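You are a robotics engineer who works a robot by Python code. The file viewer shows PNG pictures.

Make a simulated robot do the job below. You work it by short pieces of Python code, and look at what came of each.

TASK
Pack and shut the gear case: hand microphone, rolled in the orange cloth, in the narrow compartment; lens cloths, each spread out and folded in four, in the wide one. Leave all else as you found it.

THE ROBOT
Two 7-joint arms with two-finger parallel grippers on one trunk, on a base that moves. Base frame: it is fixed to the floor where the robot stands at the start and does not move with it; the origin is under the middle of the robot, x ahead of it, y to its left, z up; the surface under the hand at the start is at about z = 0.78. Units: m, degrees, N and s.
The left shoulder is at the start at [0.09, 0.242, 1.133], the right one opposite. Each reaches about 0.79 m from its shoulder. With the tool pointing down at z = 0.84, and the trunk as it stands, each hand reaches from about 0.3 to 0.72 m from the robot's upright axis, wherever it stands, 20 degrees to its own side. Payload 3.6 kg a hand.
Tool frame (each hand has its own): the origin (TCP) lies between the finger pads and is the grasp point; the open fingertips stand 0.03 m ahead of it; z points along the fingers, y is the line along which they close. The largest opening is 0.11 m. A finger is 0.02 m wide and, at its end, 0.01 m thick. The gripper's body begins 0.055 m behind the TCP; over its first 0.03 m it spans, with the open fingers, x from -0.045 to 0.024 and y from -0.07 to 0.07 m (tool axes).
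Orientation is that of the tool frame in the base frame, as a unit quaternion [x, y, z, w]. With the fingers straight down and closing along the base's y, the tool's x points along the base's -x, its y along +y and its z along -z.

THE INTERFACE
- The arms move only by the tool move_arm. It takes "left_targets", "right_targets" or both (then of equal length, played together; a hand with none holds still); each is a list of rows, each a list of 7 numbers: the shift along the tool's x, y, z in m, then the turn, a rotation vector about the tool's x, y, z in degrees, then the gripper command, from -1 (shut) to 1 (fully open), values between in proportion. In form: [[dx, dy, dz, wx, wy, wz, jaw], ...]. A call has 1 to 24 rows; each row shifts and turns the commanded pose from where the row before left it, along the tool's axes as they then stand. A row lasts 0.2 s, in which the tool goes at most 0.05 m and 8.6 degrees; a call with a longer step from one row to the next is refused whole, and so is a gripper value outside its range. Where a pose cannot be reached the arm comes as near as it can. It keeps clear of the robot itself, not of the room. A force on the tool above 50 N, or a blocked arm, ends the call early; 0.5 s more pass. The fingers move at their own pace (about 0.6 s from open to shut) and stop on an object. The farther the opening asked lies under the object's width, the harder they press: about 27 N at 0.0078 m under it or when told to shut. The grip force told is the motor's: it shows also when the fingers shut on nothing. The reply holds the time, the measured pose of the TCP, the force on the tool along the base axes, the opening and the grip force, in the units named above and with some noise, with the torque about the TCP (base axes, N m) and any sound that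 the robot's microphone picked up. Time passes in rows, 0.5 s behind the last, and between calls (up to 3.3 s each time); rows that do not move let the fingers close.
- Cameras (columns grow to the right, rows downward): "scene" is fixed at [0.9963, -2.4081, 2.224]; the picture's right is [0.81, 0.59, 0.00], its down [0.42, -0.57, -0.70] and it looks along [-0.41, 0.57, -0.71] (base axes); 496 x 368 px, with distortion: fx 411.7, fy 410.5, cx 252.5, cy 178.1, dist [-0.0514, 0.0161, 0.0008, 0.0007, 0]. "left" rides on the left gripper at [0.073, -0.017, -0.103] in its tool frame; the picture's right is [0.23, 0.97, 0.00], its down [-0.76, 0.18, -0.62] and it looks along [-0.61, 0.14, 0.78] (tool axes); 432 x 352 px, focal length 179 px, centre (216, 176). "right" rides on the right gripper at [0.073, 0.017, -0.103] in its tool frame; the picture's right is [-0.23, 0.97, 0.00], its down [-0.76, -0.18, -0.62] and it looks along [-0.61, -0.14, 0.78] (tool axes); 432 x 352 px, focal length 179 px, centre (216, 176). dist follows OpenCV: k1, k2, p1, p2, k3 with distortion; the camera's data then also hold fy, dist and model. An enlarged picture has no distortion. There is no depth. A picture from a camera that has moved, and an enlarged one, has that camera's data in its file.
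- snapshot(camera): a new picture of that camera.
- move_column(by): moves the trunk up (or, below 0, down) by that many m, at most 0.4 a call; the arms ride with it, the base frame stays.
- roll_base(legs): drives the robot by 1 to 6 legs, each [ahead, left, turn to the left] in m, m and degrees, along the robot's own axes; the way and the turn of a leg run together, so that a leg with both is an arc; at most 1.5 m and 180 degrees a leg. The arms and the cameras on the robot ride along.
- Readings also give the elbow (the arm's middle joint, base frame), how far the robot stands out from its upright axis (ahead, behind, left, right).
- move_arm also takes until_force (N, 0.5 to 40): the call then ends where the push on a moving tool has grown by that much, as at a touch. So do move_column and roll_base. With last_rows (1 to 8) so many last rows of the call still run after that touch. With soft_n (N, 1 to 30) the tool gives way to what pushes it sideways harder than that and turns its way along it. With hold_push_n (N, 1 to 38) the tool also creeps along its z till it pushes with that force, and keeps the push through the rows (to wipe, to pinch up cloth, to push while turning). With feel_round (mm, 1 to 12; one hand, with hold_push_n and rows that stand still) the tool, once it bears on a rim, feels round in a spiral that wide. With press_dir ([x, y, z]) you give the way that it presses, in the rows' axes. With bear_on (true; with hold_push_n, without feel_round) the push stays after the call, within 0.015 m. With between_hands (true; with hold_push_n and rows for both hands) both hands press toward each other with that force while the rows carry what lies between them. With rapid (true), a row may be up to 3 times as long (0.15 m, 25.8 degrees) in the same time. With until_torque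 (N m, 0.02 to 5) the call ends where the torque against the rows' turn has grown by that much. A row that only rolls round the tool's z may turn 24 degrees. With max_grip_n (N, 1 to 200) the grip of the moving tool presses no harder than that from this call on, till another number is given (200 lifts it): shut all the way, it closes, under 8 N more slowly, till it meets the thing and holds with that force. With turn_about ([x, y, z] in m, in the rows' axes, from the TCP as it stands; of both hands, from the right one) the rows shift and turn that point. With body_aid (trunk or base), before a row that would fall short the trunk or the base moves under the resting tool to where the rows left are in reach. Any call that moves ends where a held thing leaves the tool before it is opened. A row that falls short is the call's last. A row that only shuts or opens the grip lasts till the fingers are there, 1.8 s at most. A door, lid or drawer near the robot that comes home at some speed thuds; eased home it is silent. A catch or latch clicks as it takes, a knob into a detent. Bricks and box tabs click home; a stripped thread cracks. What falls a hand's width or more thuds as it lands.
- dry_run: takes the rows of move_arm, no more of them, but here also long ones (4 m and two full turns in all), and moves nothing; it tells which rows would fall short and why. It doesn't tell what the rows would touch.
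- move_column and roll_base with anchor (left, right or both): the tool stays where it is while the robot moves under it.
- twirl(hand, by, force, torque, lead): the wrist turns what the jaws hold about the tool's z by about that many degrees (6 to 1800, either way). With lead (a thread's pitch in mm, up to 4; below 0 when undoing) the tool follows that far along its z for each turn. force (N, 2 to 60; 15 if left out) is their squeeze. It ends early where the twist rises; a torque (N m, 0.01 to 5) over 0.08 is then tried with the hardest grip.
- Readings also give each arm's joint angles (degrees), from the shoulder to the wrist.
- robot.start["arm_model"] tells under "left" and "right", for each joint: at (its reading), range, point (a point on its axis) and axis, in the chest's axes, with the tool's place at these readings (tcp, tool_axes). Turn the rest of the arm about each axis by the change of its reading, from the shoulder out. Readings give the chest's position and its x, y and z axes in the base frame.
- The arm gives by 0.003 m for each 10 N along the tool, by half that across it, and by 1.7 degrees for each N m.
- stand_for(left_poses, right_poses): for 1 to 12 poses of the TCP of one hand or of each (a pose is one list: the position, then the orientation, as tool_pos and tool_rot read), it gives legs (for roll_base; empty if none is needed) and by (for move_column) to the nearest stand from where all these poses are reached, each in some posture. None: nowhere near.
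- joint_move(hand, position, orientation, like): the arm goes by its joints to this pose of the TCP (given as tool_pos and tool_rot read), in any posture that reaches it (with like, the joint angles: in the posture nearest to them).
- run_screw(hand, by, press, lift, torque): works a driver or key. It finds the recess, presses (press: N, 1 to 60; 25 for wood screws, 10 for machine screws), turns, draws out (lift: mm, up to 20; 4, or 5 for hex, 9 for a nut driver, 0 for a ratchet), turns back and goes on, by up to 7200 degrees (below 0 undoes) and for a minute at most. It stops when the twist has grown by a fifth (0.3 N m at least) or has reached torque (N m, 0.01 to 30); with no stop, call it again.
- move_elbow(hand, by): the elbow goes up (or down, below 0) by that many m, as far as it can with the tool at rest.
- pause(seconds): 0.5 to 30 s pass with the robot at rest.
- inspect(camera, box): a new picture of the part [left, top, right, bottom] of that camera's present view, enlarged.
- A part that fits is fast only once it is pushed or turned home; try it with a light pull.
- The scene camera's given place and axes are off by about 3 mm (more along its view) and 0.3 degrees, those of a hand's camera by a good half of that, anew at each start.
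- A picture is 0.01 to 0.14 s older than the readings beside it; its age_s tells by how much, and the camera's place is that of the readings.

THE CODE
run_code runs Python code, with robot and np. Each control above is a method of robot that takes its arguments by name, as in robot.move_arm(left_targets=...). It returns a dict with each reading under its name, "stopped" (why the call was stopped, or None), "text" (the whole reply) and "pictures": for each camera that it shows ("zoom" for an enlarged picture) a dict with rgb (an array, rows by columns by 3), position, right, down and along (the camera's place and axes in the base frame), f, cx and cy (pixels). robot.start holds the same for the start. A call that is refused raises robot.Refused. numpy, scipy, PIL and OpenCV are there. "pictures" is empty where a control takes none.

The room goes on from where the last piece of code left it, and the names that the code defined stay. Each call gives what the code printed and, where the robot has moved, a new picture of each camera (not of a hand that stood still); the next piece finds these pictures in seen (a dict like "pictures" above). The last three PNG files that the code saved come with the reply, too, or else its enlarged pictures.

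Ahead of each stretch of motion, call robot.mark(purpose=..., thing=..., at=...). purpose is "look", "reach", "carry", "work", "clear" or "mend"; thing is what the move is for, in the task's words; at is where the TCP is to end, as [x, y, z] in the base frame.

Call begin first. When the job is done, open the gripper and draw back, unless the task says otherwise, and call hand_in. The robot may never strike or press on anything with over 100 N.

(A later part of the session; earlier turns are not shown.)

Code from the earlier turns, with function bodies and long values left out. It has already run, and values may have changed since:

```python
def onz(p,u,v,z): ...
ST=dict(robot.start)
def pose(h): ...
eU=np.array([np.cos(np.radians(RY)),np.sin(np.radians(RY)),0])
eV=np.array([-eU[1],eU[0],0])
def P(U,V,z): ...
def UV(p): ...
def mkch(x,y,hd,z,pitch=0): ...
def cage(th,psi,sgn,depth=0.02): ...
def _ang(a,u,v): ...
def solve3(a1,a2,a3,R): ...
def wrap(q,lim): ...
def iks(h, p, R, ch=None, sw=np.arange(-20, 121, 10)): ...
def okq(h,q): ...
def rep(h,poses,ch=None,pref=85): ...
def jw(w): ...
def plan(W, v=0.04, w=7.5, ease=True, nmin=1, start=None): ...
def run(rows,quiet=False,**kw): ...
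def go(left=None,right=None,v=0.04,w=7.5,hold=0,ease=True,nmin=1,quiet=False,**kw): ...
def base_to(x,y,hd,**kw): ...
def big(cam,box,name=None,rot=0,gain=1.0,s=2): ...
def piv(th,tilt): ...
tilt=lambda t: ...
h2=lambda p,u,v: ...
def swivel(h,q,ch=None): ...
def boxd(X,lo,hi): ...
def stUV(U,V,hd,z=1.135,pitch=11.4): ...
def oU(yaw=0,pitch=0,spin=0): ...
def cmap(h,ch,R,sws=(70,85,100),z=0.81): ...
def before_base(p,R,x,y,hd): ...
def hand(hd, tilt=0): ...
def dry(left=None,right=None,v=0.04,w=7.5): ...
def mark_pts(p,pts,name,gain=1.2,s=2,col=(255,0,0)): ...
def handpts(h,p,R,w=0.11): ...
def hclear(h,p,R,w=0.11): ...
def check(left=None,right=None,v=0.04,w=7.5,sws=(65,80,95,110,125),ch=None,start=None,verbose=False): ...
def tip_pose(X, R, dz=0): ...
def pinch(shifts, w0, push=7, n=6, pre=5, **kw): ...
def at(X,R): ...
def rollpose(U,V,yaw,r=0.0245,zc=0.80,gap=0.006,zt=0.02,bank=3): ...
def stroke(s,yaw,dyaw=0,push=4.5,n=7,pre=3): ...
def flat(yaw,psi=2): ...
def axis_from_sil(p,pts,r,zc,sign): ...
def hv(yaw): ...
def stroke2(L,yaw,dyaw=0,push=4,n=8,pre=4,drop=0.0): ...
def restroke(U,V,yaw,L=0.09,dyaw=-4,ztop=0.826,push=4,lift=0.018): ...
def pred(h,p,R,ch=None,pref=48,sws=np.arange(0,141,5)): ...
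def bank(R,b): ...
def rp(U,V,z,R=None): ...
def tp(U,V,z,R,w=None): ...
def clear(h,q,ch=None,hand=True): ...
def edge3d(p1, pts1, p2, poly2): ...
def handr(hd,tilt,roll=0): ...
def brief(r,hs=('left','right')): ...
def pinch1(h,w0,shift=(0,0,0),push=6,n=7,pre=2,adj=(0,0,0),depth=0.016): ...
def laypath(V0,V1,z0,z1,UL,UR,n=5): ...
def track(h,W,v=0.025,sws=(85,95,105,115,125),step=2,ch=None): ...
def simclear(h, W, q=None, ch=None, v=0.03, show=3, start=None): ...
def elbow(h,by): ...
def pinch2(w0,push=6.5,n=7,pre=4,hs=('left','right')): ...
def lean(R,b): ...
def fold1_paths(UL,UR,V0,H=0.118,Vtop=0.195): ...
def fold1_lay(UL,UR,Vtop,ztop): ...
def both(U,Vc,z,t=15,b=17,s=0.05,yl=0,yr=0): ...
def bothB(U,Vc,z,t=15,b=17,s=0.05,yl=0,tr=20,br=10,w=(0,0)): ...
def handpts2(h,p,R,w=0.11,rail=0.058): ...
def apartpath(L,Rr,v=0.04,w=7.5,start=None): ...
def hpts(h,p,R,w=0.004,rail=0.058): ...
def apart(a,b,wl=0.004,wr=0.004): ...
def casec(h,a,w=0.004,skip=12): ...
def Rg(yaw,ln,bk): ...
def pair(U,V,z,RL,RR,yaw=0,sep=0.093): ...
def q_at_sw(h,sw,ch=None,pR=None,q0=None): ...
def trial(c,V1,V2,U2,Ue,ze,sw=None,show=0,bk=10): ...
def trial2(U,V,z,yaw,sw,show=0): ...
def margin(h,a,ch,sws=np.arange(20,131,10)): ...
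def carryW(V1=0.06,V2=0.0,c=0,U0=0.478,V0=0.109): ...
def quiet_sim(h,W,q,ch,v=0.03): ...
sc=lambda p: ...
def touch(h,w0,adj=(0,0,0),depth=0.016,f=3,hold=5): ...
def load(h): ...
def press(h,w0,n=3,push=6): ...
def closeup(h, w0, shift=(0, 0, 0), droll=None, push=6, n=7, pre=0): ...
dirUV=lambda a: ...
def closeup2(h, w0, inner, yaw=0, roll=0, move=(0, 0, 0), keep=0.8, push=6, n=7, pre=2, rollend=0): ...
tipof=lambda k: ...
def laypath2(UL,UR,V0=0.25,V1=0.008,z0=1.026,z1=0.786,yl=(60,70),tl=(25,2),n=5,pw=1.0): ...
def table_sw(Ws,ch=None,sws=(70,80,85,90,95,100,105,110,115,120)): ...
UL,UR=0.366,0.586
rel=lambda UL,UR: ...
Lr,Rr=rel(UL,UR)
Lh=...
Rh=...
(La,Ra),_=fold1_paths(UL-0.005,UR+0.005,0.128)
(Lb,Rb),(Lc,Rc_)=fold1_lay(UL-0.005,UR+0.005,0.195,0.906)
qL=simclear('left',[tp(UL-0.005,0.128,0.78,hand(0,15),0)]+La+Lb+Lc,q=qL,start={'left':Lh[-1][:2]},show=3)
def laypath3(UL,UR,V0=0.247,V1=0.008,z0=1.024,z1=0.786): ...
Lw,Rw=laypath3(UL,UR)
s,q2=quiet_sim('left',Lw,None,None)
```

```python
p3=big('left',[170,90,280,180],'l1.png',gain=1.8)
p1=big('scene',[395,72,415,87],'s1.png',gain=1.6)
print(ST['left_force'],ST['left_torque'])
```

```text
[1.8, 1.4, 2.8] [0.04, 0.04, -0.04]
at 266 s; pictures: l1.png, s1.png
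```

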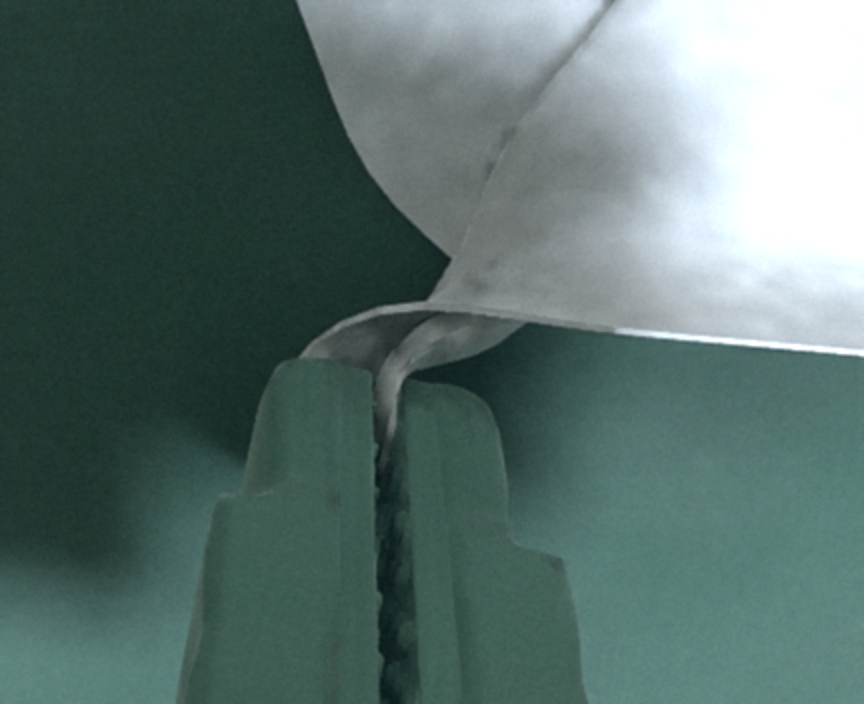

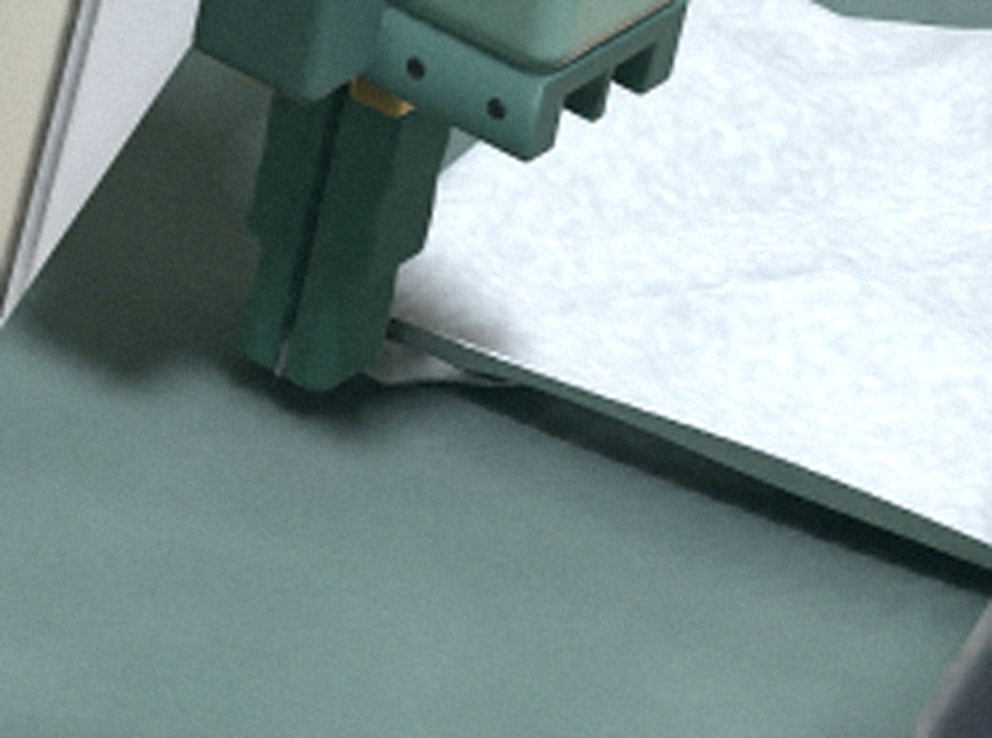

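```python
Lr=[tp(UL-0.004,-0.004,0.794,hand(66,4),0),tp(UL-0.014,-0.010,0.792,hand(62,5),0.02),tp(UL-0.032,-0.016,0.790,hand(58,5),0.022)]
Rr=[tp(UR+0.0,0.008,0.785,hand(92,-1),0.012),tp(UR+0.014,0.007,0.784,hand(92,-1),0.018),tp(UR+0.028,0.007,0.784,hand(92,-1),0.02)]
Lh=[tp(UL-0.034,0.0,0.815,hand(50,7),0.026),tp(UL-0.018,0.075,0.826,hand(25,11),0.036),tp(UL-0.005,0.13,0.812,hand(0,15),0.038)]
Rh=[tp(UR+0.03,0.03,0.815,hand(80,2),0.026),tp(UR+0.02,0.085,0.826,hand(40,10),0.036),tp(UR+0.005,0.13,0.812,hand(0,15),0.038)]
check(Lr+Lh,Rr+Rh,v=0.025,w=8.3);s,q2=quiet_sim('left',Lr+Lh,None,None);print(s)
if float(s.split()[3])>=19 and dry(Lr+Lh,Rr+Rh,v=0.025):
    robot.mark(purpose='clear',thing='grey lens cloth',at=[float(x) for x in Rr[-1][0]])
    go(Lr,Rr,v=0.007,ease=False,quiet=True)
    robot.mark(purpose='reach',thing='grey lens cloth (first fold)',at=[float(x) for x in Rh[-1][0]])
    go(Lh,Rh,v=0.03,w=8.3)
p1=big('scene',[390,45,465,105],'s1.png')
p3=big('left',[0,0,432,352],'l1.png',gain=1.3)
p2=big('right',[0,0,432,352],'r1.png',gain=1.3)
```

```text
left 15 rows; arm {65: np.float64(0.105), 80: np.float64(0.061), 95: np.float64(0.028), 110: np.float64(0.013), 125: np.float64(-0.011)} hand shelf/case/lid/table/wall [0.157 0.117 0.404 0.097 0.3  ] noIK []
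right 15 rows; arm {80: np.float64(0.169), 95: np.float64(0.125), 110: np.float64(0.125), 125: np.float64(0.125)} hand shelf/case/lid/table/wall [0.175 0.015 9.    0.094 0.3  ] noIK []
hands apart 0.067
left min clearance 38 mm max err 0.000 end swivel 79
  left tip [0.3606 0.1305 0.8122] F [0.3, 0.5, 0.2] w 0.0375 g 0.1 q [  63   35  -72  130   89 -117  -90] elb [0.113 0.34  0.966] clr 0.059
  right tip [0.5917 0.13   0.812 ] F [-0.1, 0.3, -0.2] w 0.0378 g 0.1 q [  95    6 -100   70 -136   95   72] elb [ 0.541 -0.154  1.089]
at 272 s; pictures: scene, right, left, s1.png, l1.png, r1.png
```

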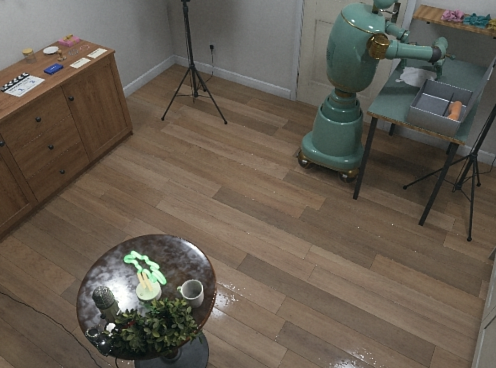

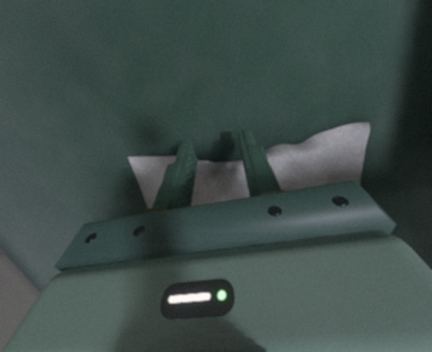

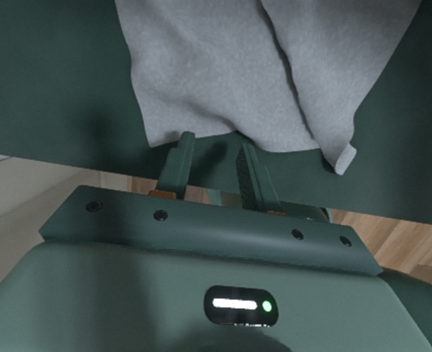

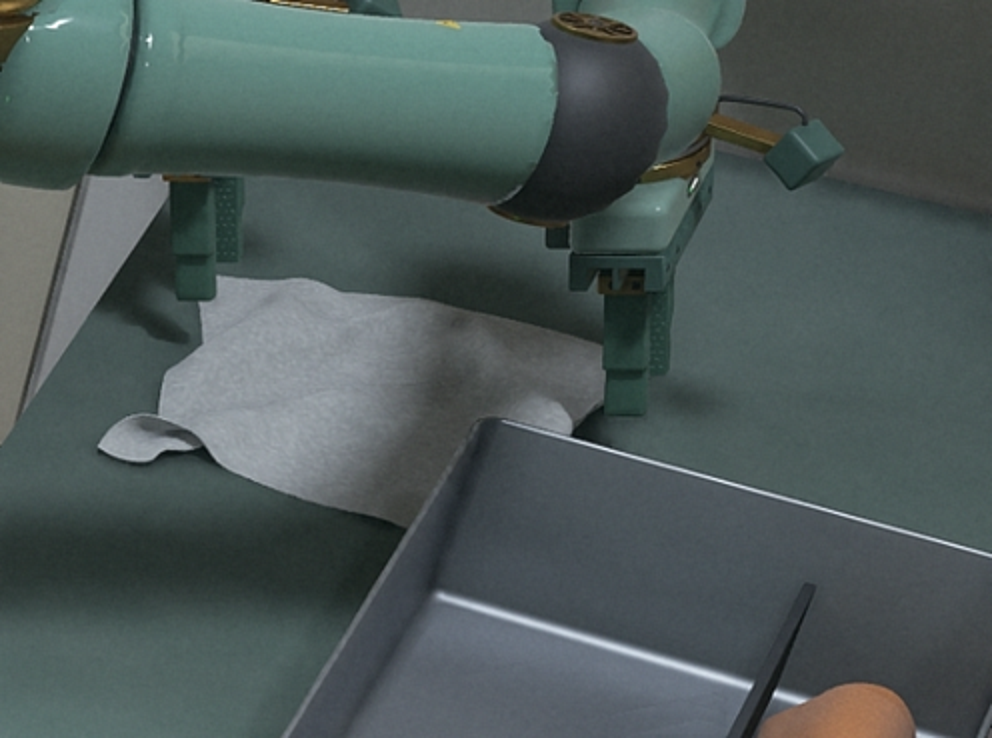

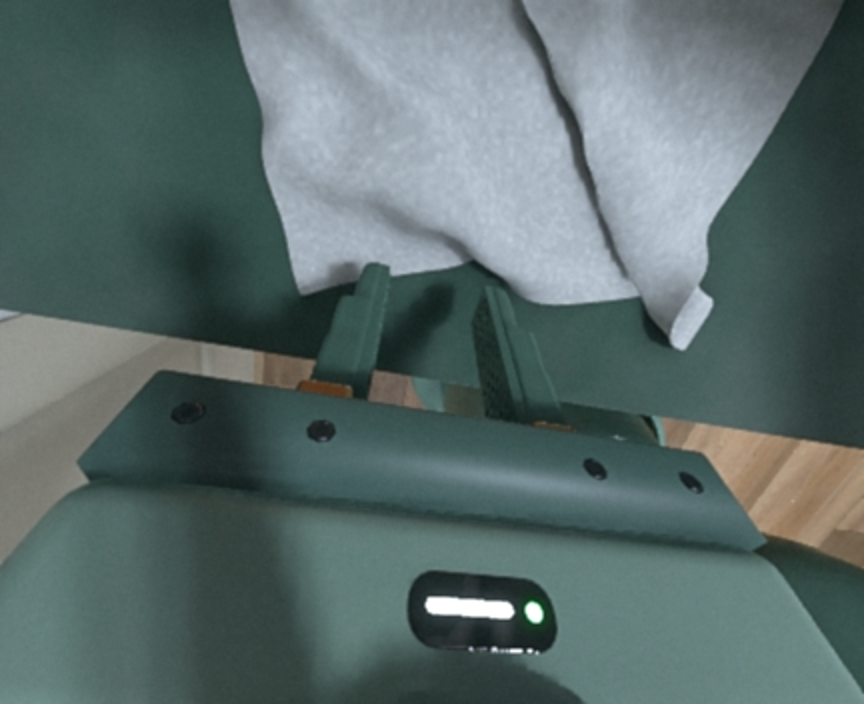

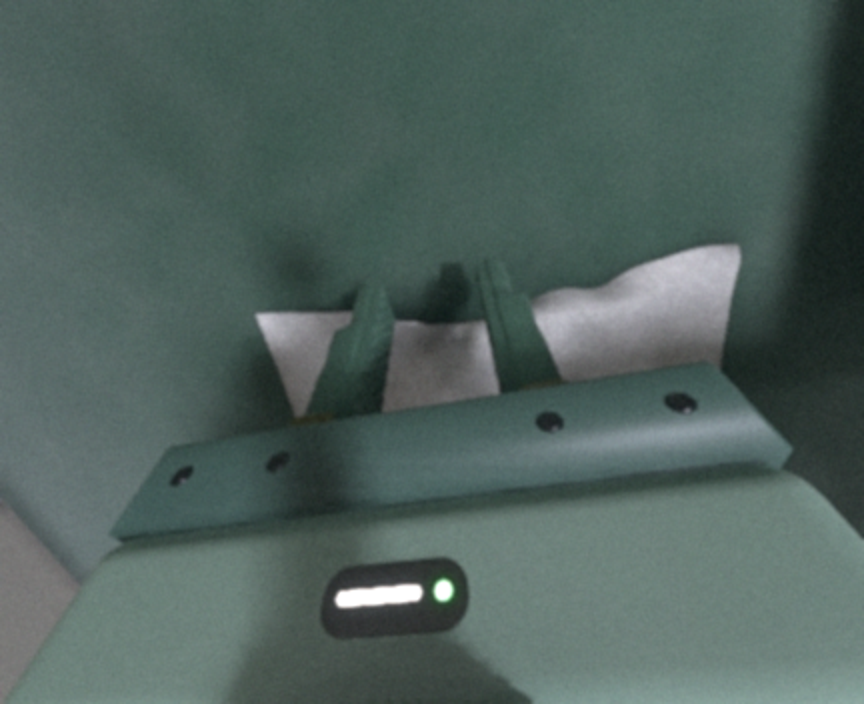

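```python
def meas(p,D,z=0.779):
    out={}
    for n,uv in D.items():
        X=onz(*h2(p,uv[0],uv[1]),uv[2] if len(uv)>2 else z);out[n]=UV(X);print(' ',n,np.round(UV(X),3),end=';')
    print();return out
meas(p3,dict(farL=(301,295),e1=(400,273),e2=(472,261),e3=(545,303),e4=(640,297),tip=(680,350),tip2=(713,300),front=(708,235),front2=(843,0),back=(263,150),back2=(230,0),pleat=(585,150),pleat2=(522,0)))
meas(p2,dict(farR=(255,313),m=(440,322),m2=(600,287),nearR=(738,245)))
meas(p1,dict(farL=(205,277),b1=(305,279),b2=(420,298),b3=(600,345),tip=(98,447),f1=(225,468),f2=(405,527)))
pa=big('left',[270,90,380,180],'a.png',gain=1.2)
pb=big('scene',[394,70,414,85],'b.png',gain=1.3)
```

```text
farL [0.338 0.192 0.779];  e1 [0.359 0.145 0.779];  e2 [0.372 0.111 0.779];  e3 [0.359 0.067 0.779];  e4 [0.373 0.017 0.779];  tip [ 0.349 -0.021  0.779];  tip2 [ 0.38  -0.024  0.779];  front [ 0.41  -0.003  0.779];  front2 [ 0.505 -0.011  0.779];  back [0.399 0.213 0.779];  back2 [0.447 0.227 0.779];  pleat [0.431 0.073 0.779];  pleat2 [0.474 0.118 0.779];
  farR [0.593 0.231 0.779];  m [0.568 0.133 0.779];  m2 [0.57  0.051 0.779];  nearR [ 0.578 -0.011  0.779];
  farL [0.346 0.192 0.779];  b1 [0.395 0.217 0.779];  b2 [0.457 0.229 0.779];  b3 [0.557 0.227 0.779];  tip [ 0.348 -0.015  0.779];  f1 [ 0.414 -0.002  0.779];  f2 [ 0.513 -0.012  0.779];
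at 272 s; pictures: a.png, b.png
```

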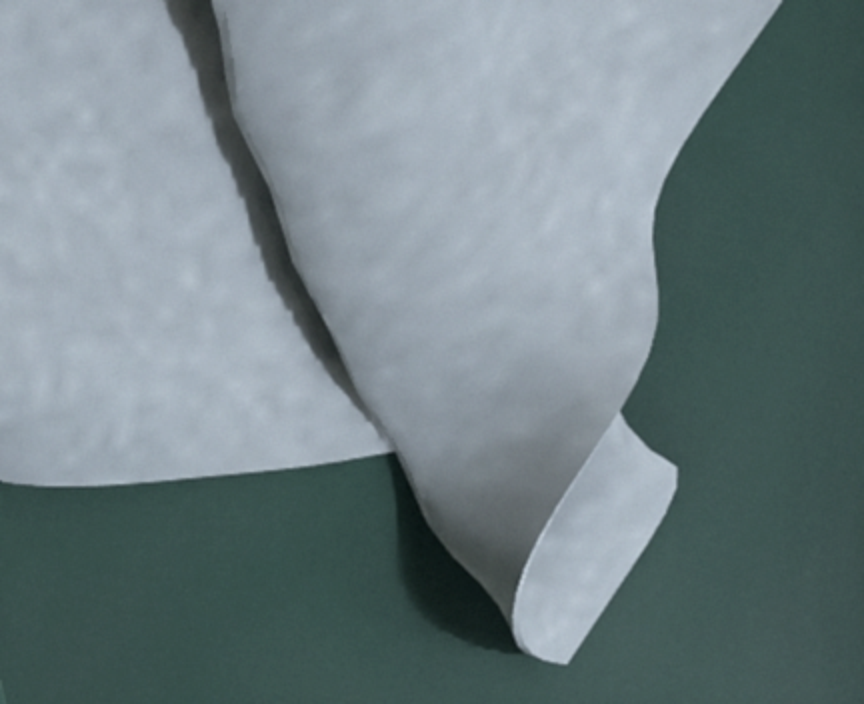

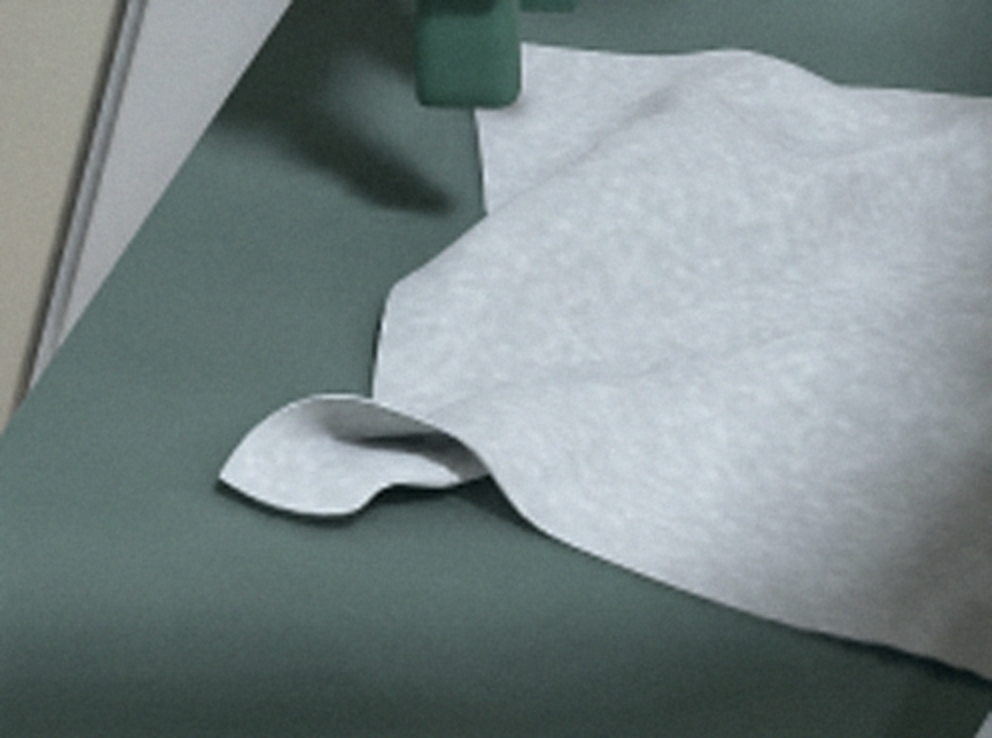

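```python
Rk=hand(0,15)
Lw=[tp(0.37,0.16,0.803,Rk,0.02),tp(0.375,0.176,0.785,Rk,0.008)];Rw=[tp(0.572,0.06,0.805,Rk,0.02),tp(0.560,0.018,0.785,Rk,0.008)]
Ls=[tp(0.363,0.218,0.781,Rk,0.008)];Rs_=[tp(0.578,0.010,0.781,Rk,0.008)]
check(Lw+Ls,Rw+Rs_,v=0.025);s,q2=quiet_sim('left',Lw+Ls,None,None);print(s,casec('right',Rs_[0],0.01))
if float(s.split()[3])>=19 and dry(Lw+Ls,Rw+Rs_,v=0.025):
    robot.mark(purpose='work',thing='grey lens cloth (smooth out)',at=[float(x) for x in Ls[-1][0]])
    go(Lw,Rw,v=0.03,quiet=True)
    j=jw(0.008);n=6;rows={}
    for h,d in(('left',-0.012*eU+0.042*eV),('right',0.018*eU-0.008*eV)):
        dl=pose(h)[1].inv().apply(d)/n;rows[h]=[[0,0,0,0,0,0,j]]*4+[[*map(float,dl),0,0,0,j] for _ in range(n)]
    run(rows,hold_push_n=4,press_dir=[float(x) for x in Rk.inv().apply([0,0,-1])])
p1=big('scene',[390,45,465,105],'s1.png')
p3=big('left',[0,0,432,352],'l1.png',gain=1.3)
p2=big('right',[0,0,432,352],'r1.png',gain=1.3)
```

```text
left 8 rows; arm {65: np.float64(0.063), 80: np.float64(0.023), 95: np.float64(0.002), 110: np.float64(0.024), 125: np.float64(0.013)} hand shelf/case/lid/table/wall [0.125 0.221 9.    0.076 0.212] noIK []
right 8 rows; arm {95: np.float64(0.137), 110: np.float64(0.137), 125: np.float64(0.137)} hand shelf/case/lid/table/wall [0.182 0.013 9.    0.076 0.312] noIK []
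hands apart 0.058
left min clearance 43 mm max err 0.000 end swivel 74 0.024999999999999994
  left tip [0.3631 0.2169 0.7803] F [0.6, -1.8, 3.6] w 0.0076 g 0.0 q [  56   45  -63  121   84 -103 -115] elb [0.053 0.357 0.968] clr 0.044
  right tip [0.5756 0.0101 0.7814] F [-2.3, 0.8, 3.5] w 0.0076 g 0.1 q [  93   27 -104  100 -143   94   83] elb [ 0.58 -0.26  1.08]
at 276 s; pictures: scene, right, left, s1.png, l1.png, r1.png
```

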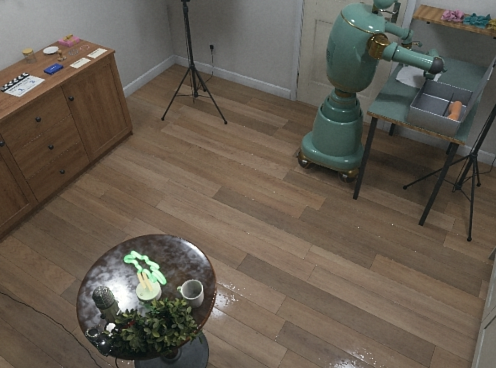

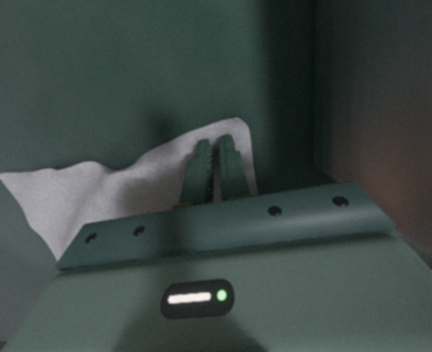

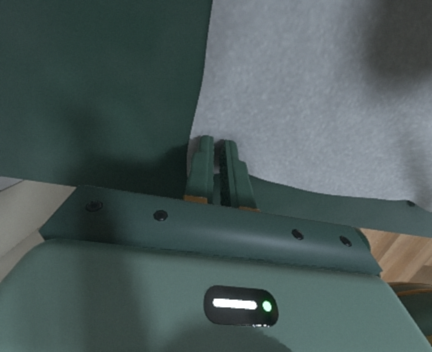

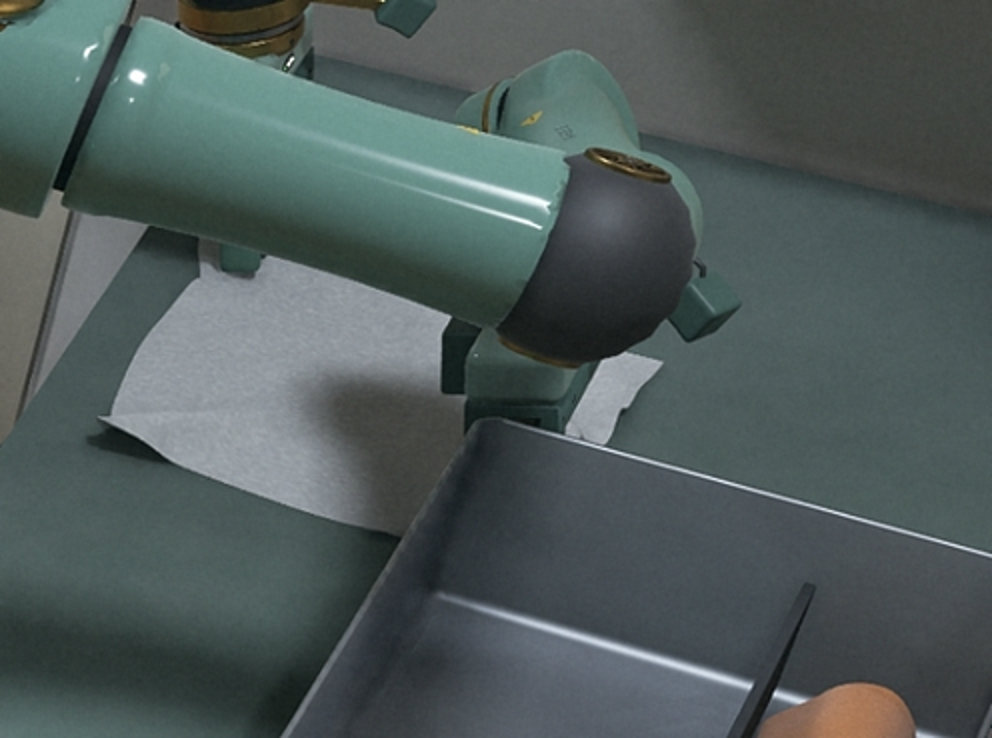

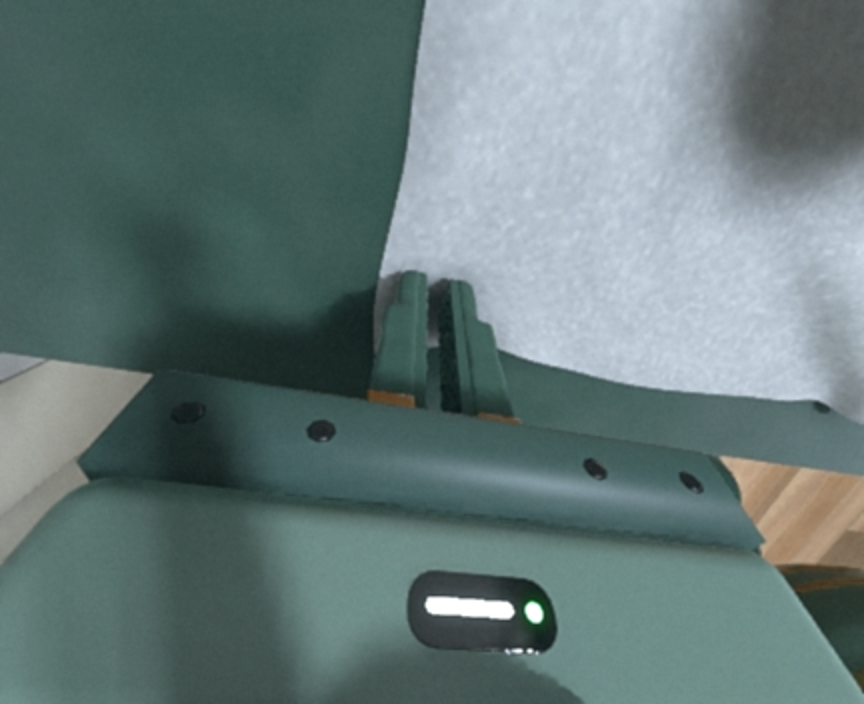

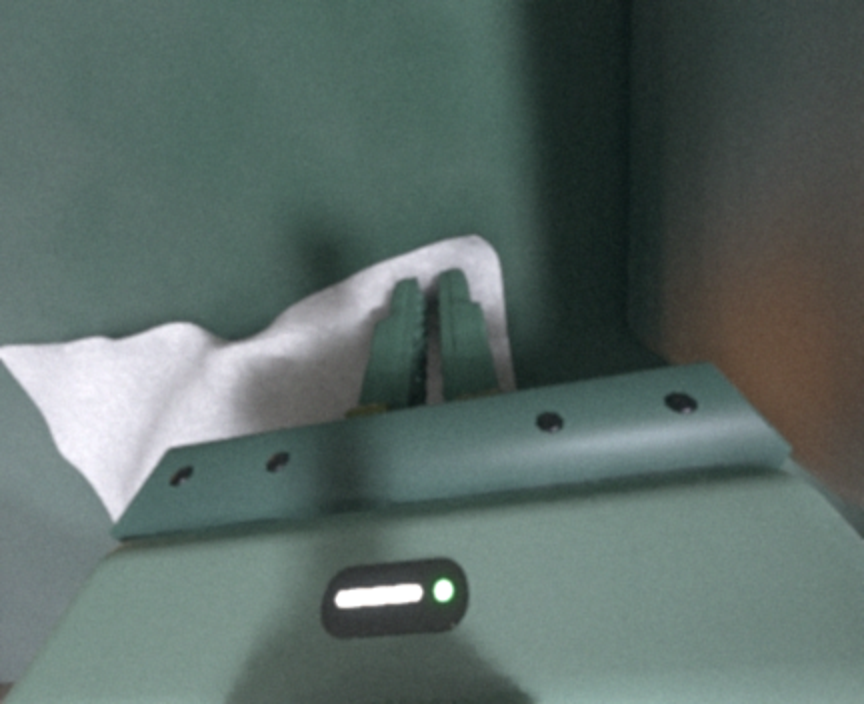

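```python
Lw=[tp(0.363,0.212,0.798,Rk,0.014),tp(0.362,0.16,0.812,Rk,0.03),tp(0.36,0.108,0.803,Rk,0.038)];Rw=[tp(0.574,0.014,0.80,Rk,0.014),tp(0.565,0.06,0.815,Rk,0.03),tp(0.558,0.11,0.803,Rk,0.038)]
if dry(Lw,Rw,v=0.03):
    robot.mark(purpose='reach',thing='grey lens cloth (first fold)',at=[float(x) for x in Rw[-1][0]])
    go(Lw,Rw,v=0.03)
p1=big('scene',[390,45,465,105],'s1.png')
p3=big('left',[0,0,432,352],'l1.png',gain=1.3)
p2=big('right',[0,0,432,352],'r1.png',gain=1.3)
```

```text
left tip [0.3603 0.1084 0.8008] F [0.2, 0.3, 0.5] w 0.0378 g 0.0 q [  62   32  -75  129   86 -118  -86] elb [0.126 0.328 0.958] clr 0.073
  right tip [0.5602 0.1099 0.8007] F [-0.3, 0.8, -0.5] w 0.0375 g 0.1 q [  94    9 -101   80 -140   97   79] elb [ 0.548 -0.167  1.084]
at 279 s; pictures: scene, right, left, s1.png, l1.png, r1.png
```

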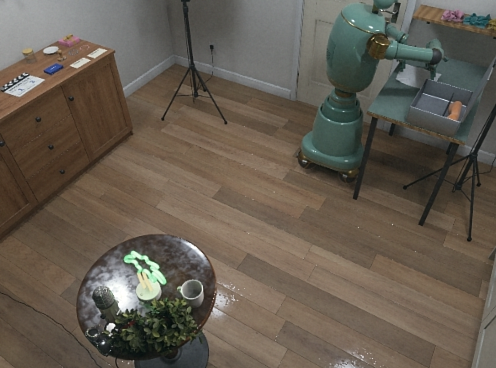

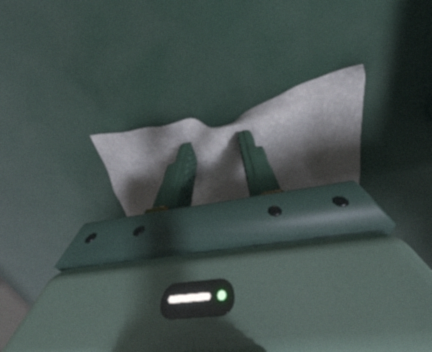

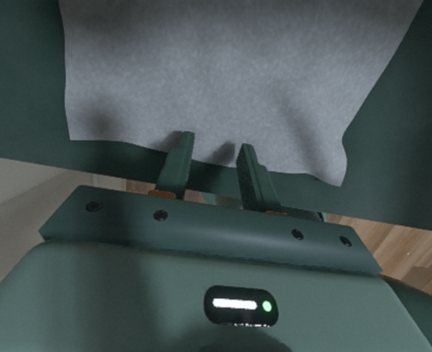

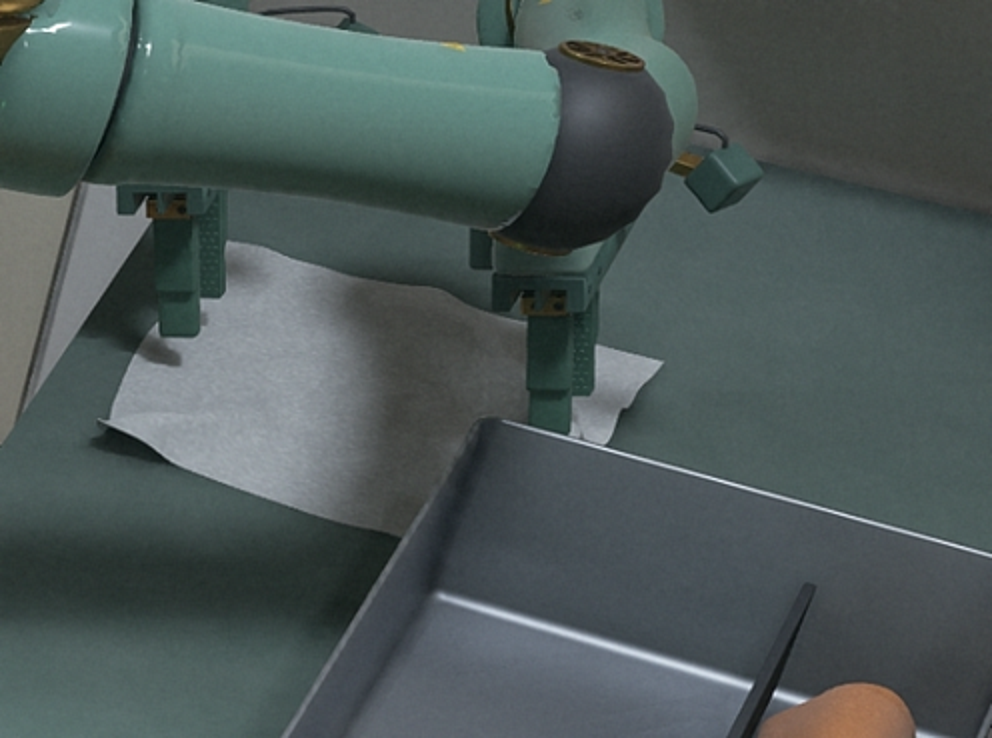

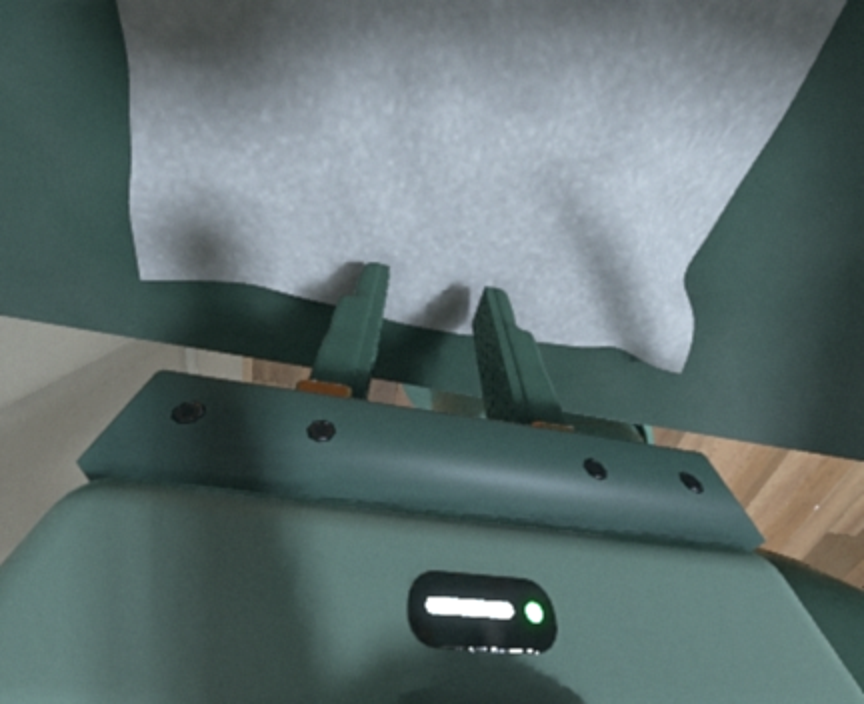

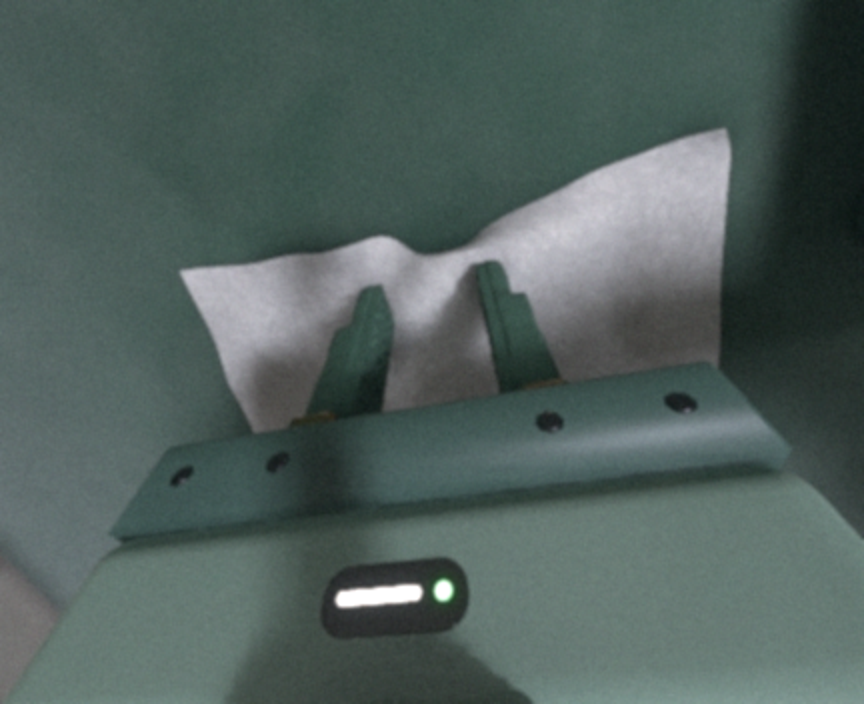

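```python
def midedge(p,pts):
    X=np.array([UV(onz(*h2(p,a[0],a[1]),a[2] if len(a)>2 else 0.779)) for a in pts]);s=np.r_[0,np.cumsum(np.linalg.norm(np.diff(X,axis=0),axis=1))]
    m=np.array([np.interp(s[-1]/2,s,X[:,i]) for i in range(3)]);print('ends',np.round(X[0],3),np.round(X[-1],3),'length %.3f'%s[-1],'mid',np.round(m,3));return m,X
mL,XL=midedge(p3,[(141,280),(240,283),(335,305),(470,335),(560,345),(620,348),(682,373,0.788)])
mR,XR=midedge(p2,[(180,270),(250,263),(310,252,0.782),(345,248,0.78),(385,236,0.787),(425,253,0.781),(465,245,0.783),(500,217,0.785),(600,168),(725,128)])
print(np.round(XR,3))
```

```text
ends [0.332 0.238 0.779] [ 0.343 -0.032  0.788] length 0.273 mid [0.338 0.103 0.779]
ends [0.593 0.232 0.779] [ 0.595 -0.014  0.779] length 0.256 mid [0.575 0.11  0.781]
[[ 0.593  0.232  0.779]
 [ 0.588  0.195  0.779]
 [ 0.587  0.163  0.782]
 [ 0.585  0.147  0.78 ]
 [ 0.586  0.126  0.787]
 [ 0.575  0.111  0.781]
 [ 0.574  0.093  0.783]
 [ 0.583  0.076  0.785]
 [ 0.592  0.033  0.779]
 [ 0.595 -0.014  0.779]]
at 279 s; pictures: none, as the robot has not moved
```

```python
Lw=[tp(0.36,0.105,0.7845,Rk,0.038)];Rw=[tp(0.562,0.110,0.7855,Rk,0.038)]
go(Lw,Rw,v=0.01,quiet=True)
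r=pinch2(0.038)
p3=big('left',[60,40,372,294],'l1.png',gain=1.3)
p2=big('right',[60,20,372,274],'r1.png',gain=1.3)
```

```text
left tip [0.3601 0.1048 0.7813] F [-0.5, 0.7, 6.5] w 0.002 g 27.4 q [  58   32  -75  128   81 -116  -90] elb [0.116 0.321 0.942] clr 0.087
  right tip [0.562  0.1102 0.7807] F [-0.3, -1.2, 5.5] w 0.002 g 27.5 q [  92    8 -102   78 -140   95   79] elb [ 0.544 -0.165  1.071]
at 284 s; pictures: scene, right, left, l1.png, r1.png
```

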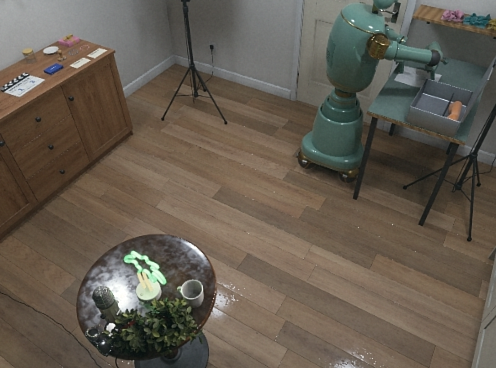

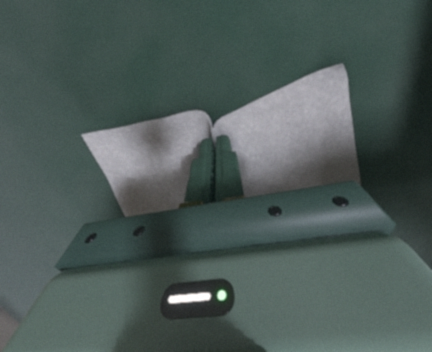

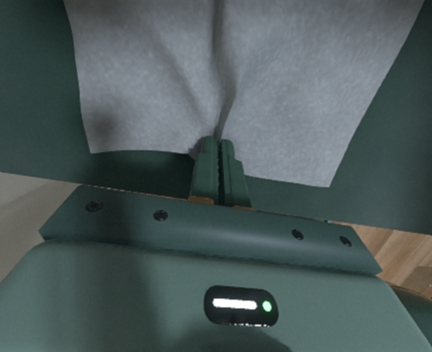

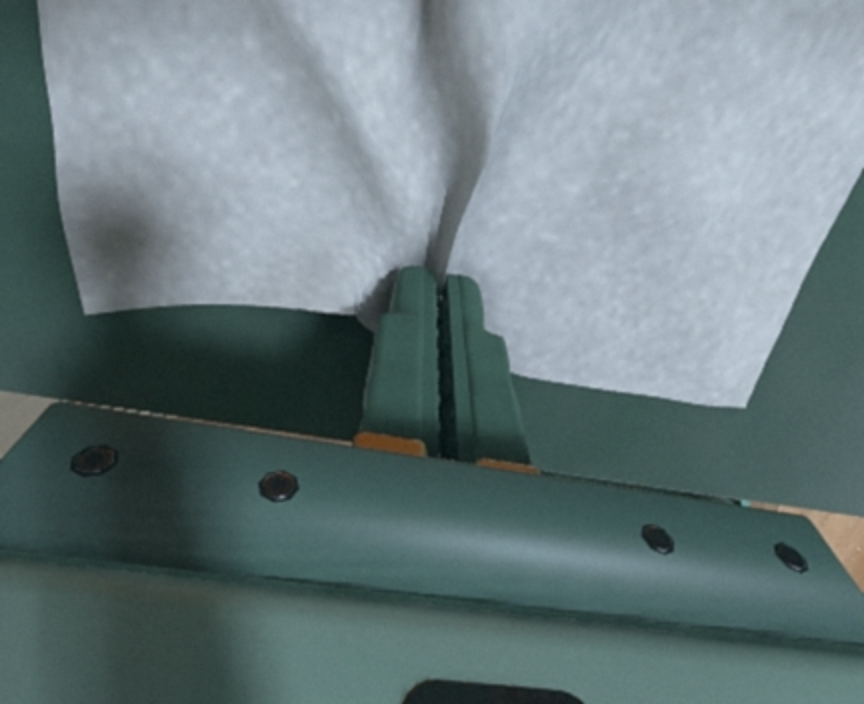

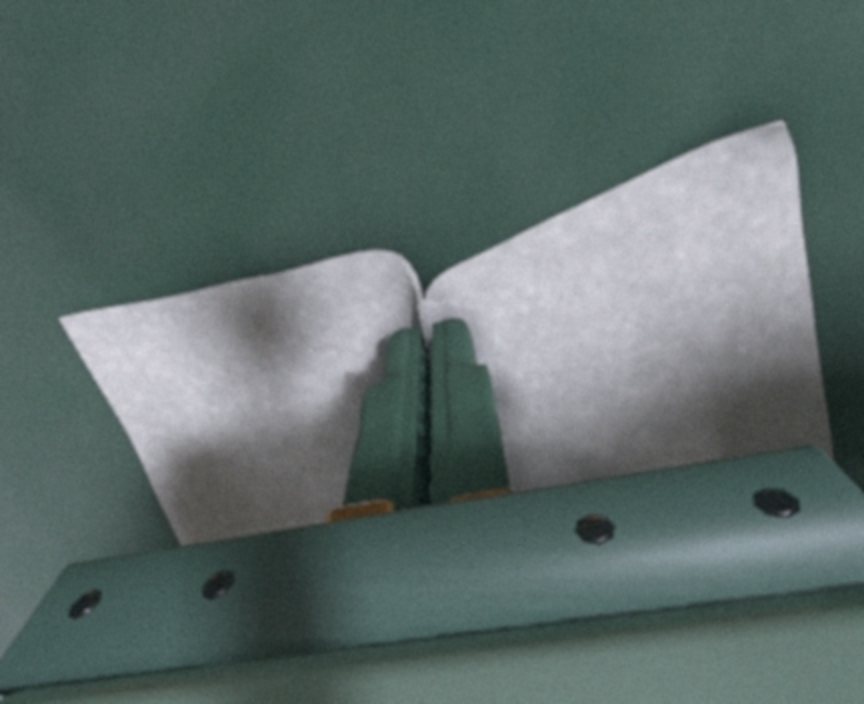

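```python
UL,UR=0.369,0.587
(La,Ra),_=fold1_paths(UL,UR,0.108);La[0]=tp(0.363,0.12,0.818,La[0][1],0);Ra[0]=tp(0.572,0.123,0.818,Ra[0][1],0)
(Lb,Rb),(Lc,Rc_)=fold1_lay(UL,UR,0.195,0.906)
s,q2=quiet_sim('left',La+Lb+Lc,None,None);print(s);check(La+Lb+Lc,Ra+Rb+Rc_,v=0.025)
if float(s.split()[3])>=17 and dry(La,Ra,v=0.025):
    robot.mark(purpose='work',thing='grey lens cloth (first fold)',at=[float(x) for x in Rb[-1][0]])
    go(La,Ra,v=0.025)
p1=big('scene',[390,35,465,95],'s1.png')
p3=big('left',[60,0,372,254],'l1.png',gain=1.3)
p2=big('right',[60,20,372,274],'r1.png',gain=1.3)
```

```text
left min clearance 17 mm max err 0.000 end swivel 95
left 16 rows; arm {65: np.float64(0.047), 80: np.float64(0.026), 95: np.float64(0.017), 110: np.float64(0.028), 125: np.float64(-0.009)} hand shelf/case/lid/table/wall [0.063 0.14  9.    0.07  0.244] noIK []
right 16 rows; arm {80: np.float64(0.117), 95: np.float64(0.099), 110: np.float64(0.099), 125: np.float64(0.099)} hand shelf/case/lid/table/wall [0.069 0.008 0.219 0.065 0.252] noIK []
hands apart 0.043
  left tip [0.371  0.1956 0.9057] F [6.7, 0.4, 0.6] w 0.002 g 26.4 q [  79   40  -68  130  109 -126  -87] elb [0.12  0.373 1.043] clr 0.017
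  right tip [0.5848 0.1949 0.9058] F [-6.5, -0.3, -0.2] w 0.002 g 26.8 q [ 100    4  -91   66 -132   93   70] elb [ 0.535 -0.141  1.123]
at 287 s; pictures: scene, right, left, s1.png, l1.png, r1.png
```

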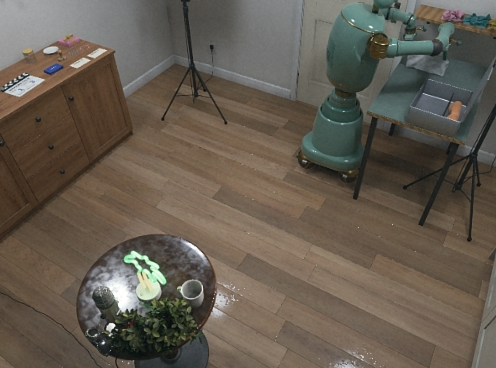

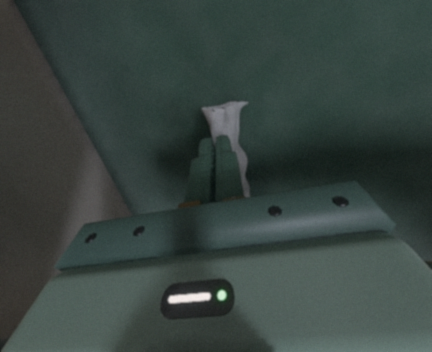

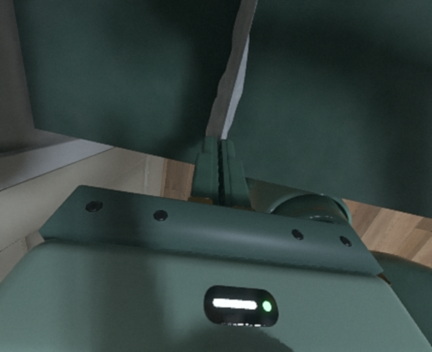

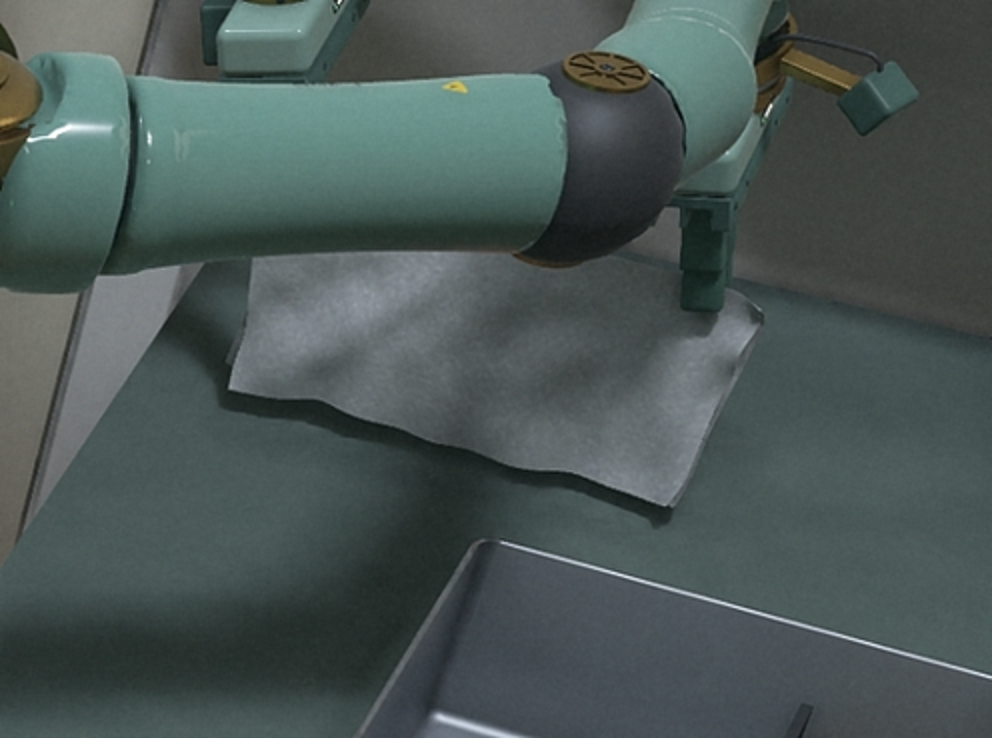

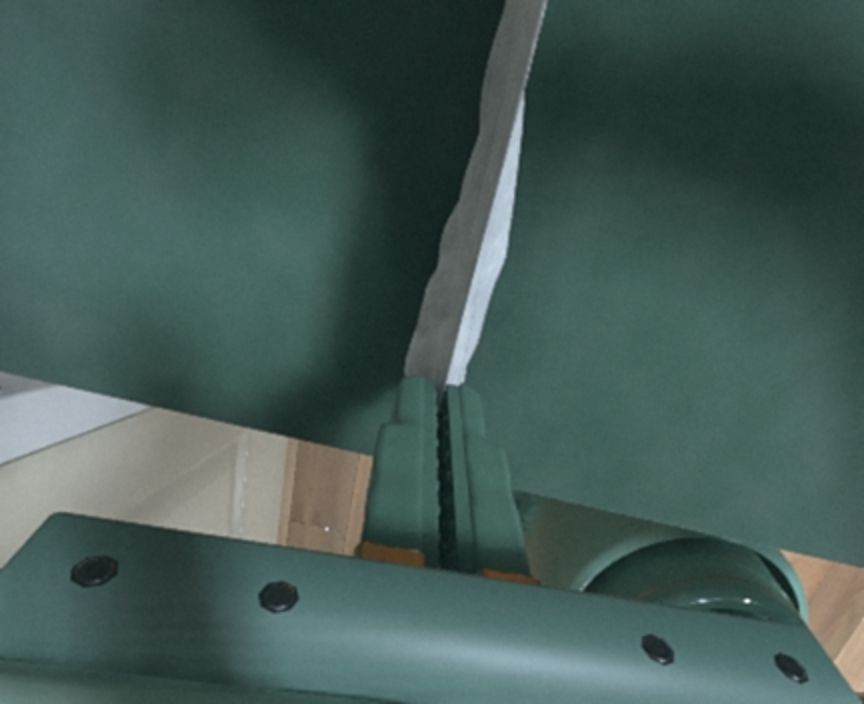

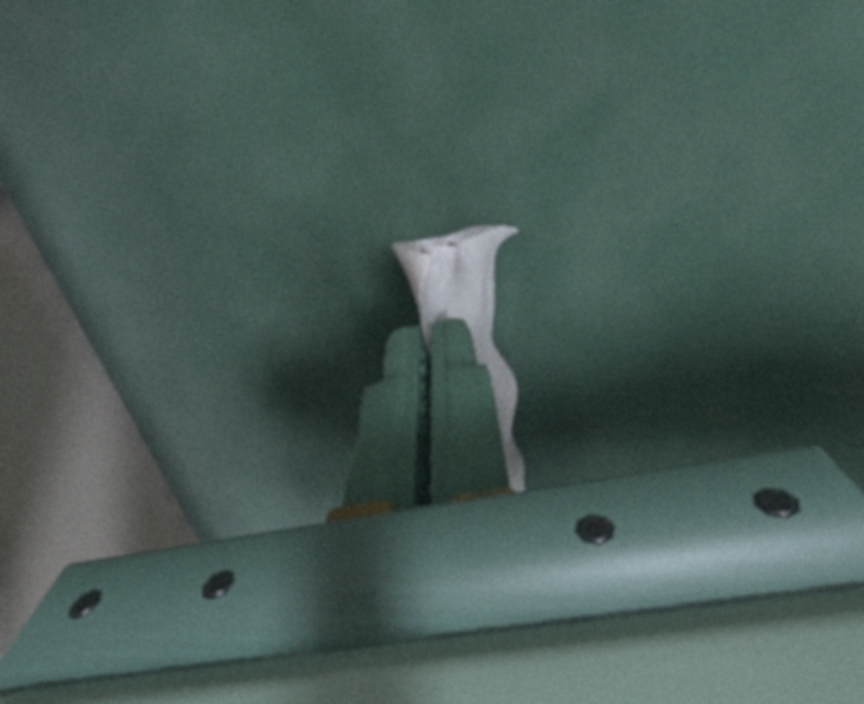

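```python
UL,UR=0.374,0.582
(Lb,Rb),(Lc,Rc_)=fold1_lay(UL,UR,0.195,0.906)
print([round(casec('right',b,0.016),3) for b in Rb+Rc_])
if dry(Lb+Lc,Rb+Rc_,v=0.025):
    go(Lb,Rb,v=0.022)
    robot.mark(purpose='clear',thing='grey lens cloth',at=[float(x) for x in Rc_[-1][0]])
    go(Lc,Rc_,v=0.007,ease=False)
p1=big('scene',[390,45,465,105],'s1.png')
p3=big('left',[0,0,372,300],'l1.png',gain=1.3)
p2=big('right',[0,0,372,300],'r1.png',gain=1.3)
```

```text
[np.float64(0.177), np.float64(0.12), np.float64(0.069), np.float64(0.036), np.float64(0.032), np.float64(0.02)]
  left tip [0.3714 0.0576 0.7911] F [2.3, -0.6, 0.9] w 0.002 g 27.3 q [  71   15  -92  123   91 -133  -62] elb [0.212 0.279 0.974] clr 0.085
  right tip [0.5839 0.0579 0.7915] F [-2.2, 0.4, 0.1] w 0.002 g 27.2 q [  84   33  -92  102 -144   78   86] elb [ 0.577 -0.299  1.044] 
  left tip [0.3734 0.0358 0.7921] F [0.6, -0.1, 0.7] w 0.0162 g 0.1 q [  71   13  -91  122   91 -132  -61] elb [0.219 0.267 0.971] clr 0.085
  right tip [0.583  0.0346 0.792 ] F [-0.2, 0.1, 0.2] w 0.016 g 0.1 q [  85   35  -93  104 -144   81   85] elb [ 0.579 -0.309  1.052]
at 291 s; pictures: scene, right, left, s1.png, l1.png, r1.png
```

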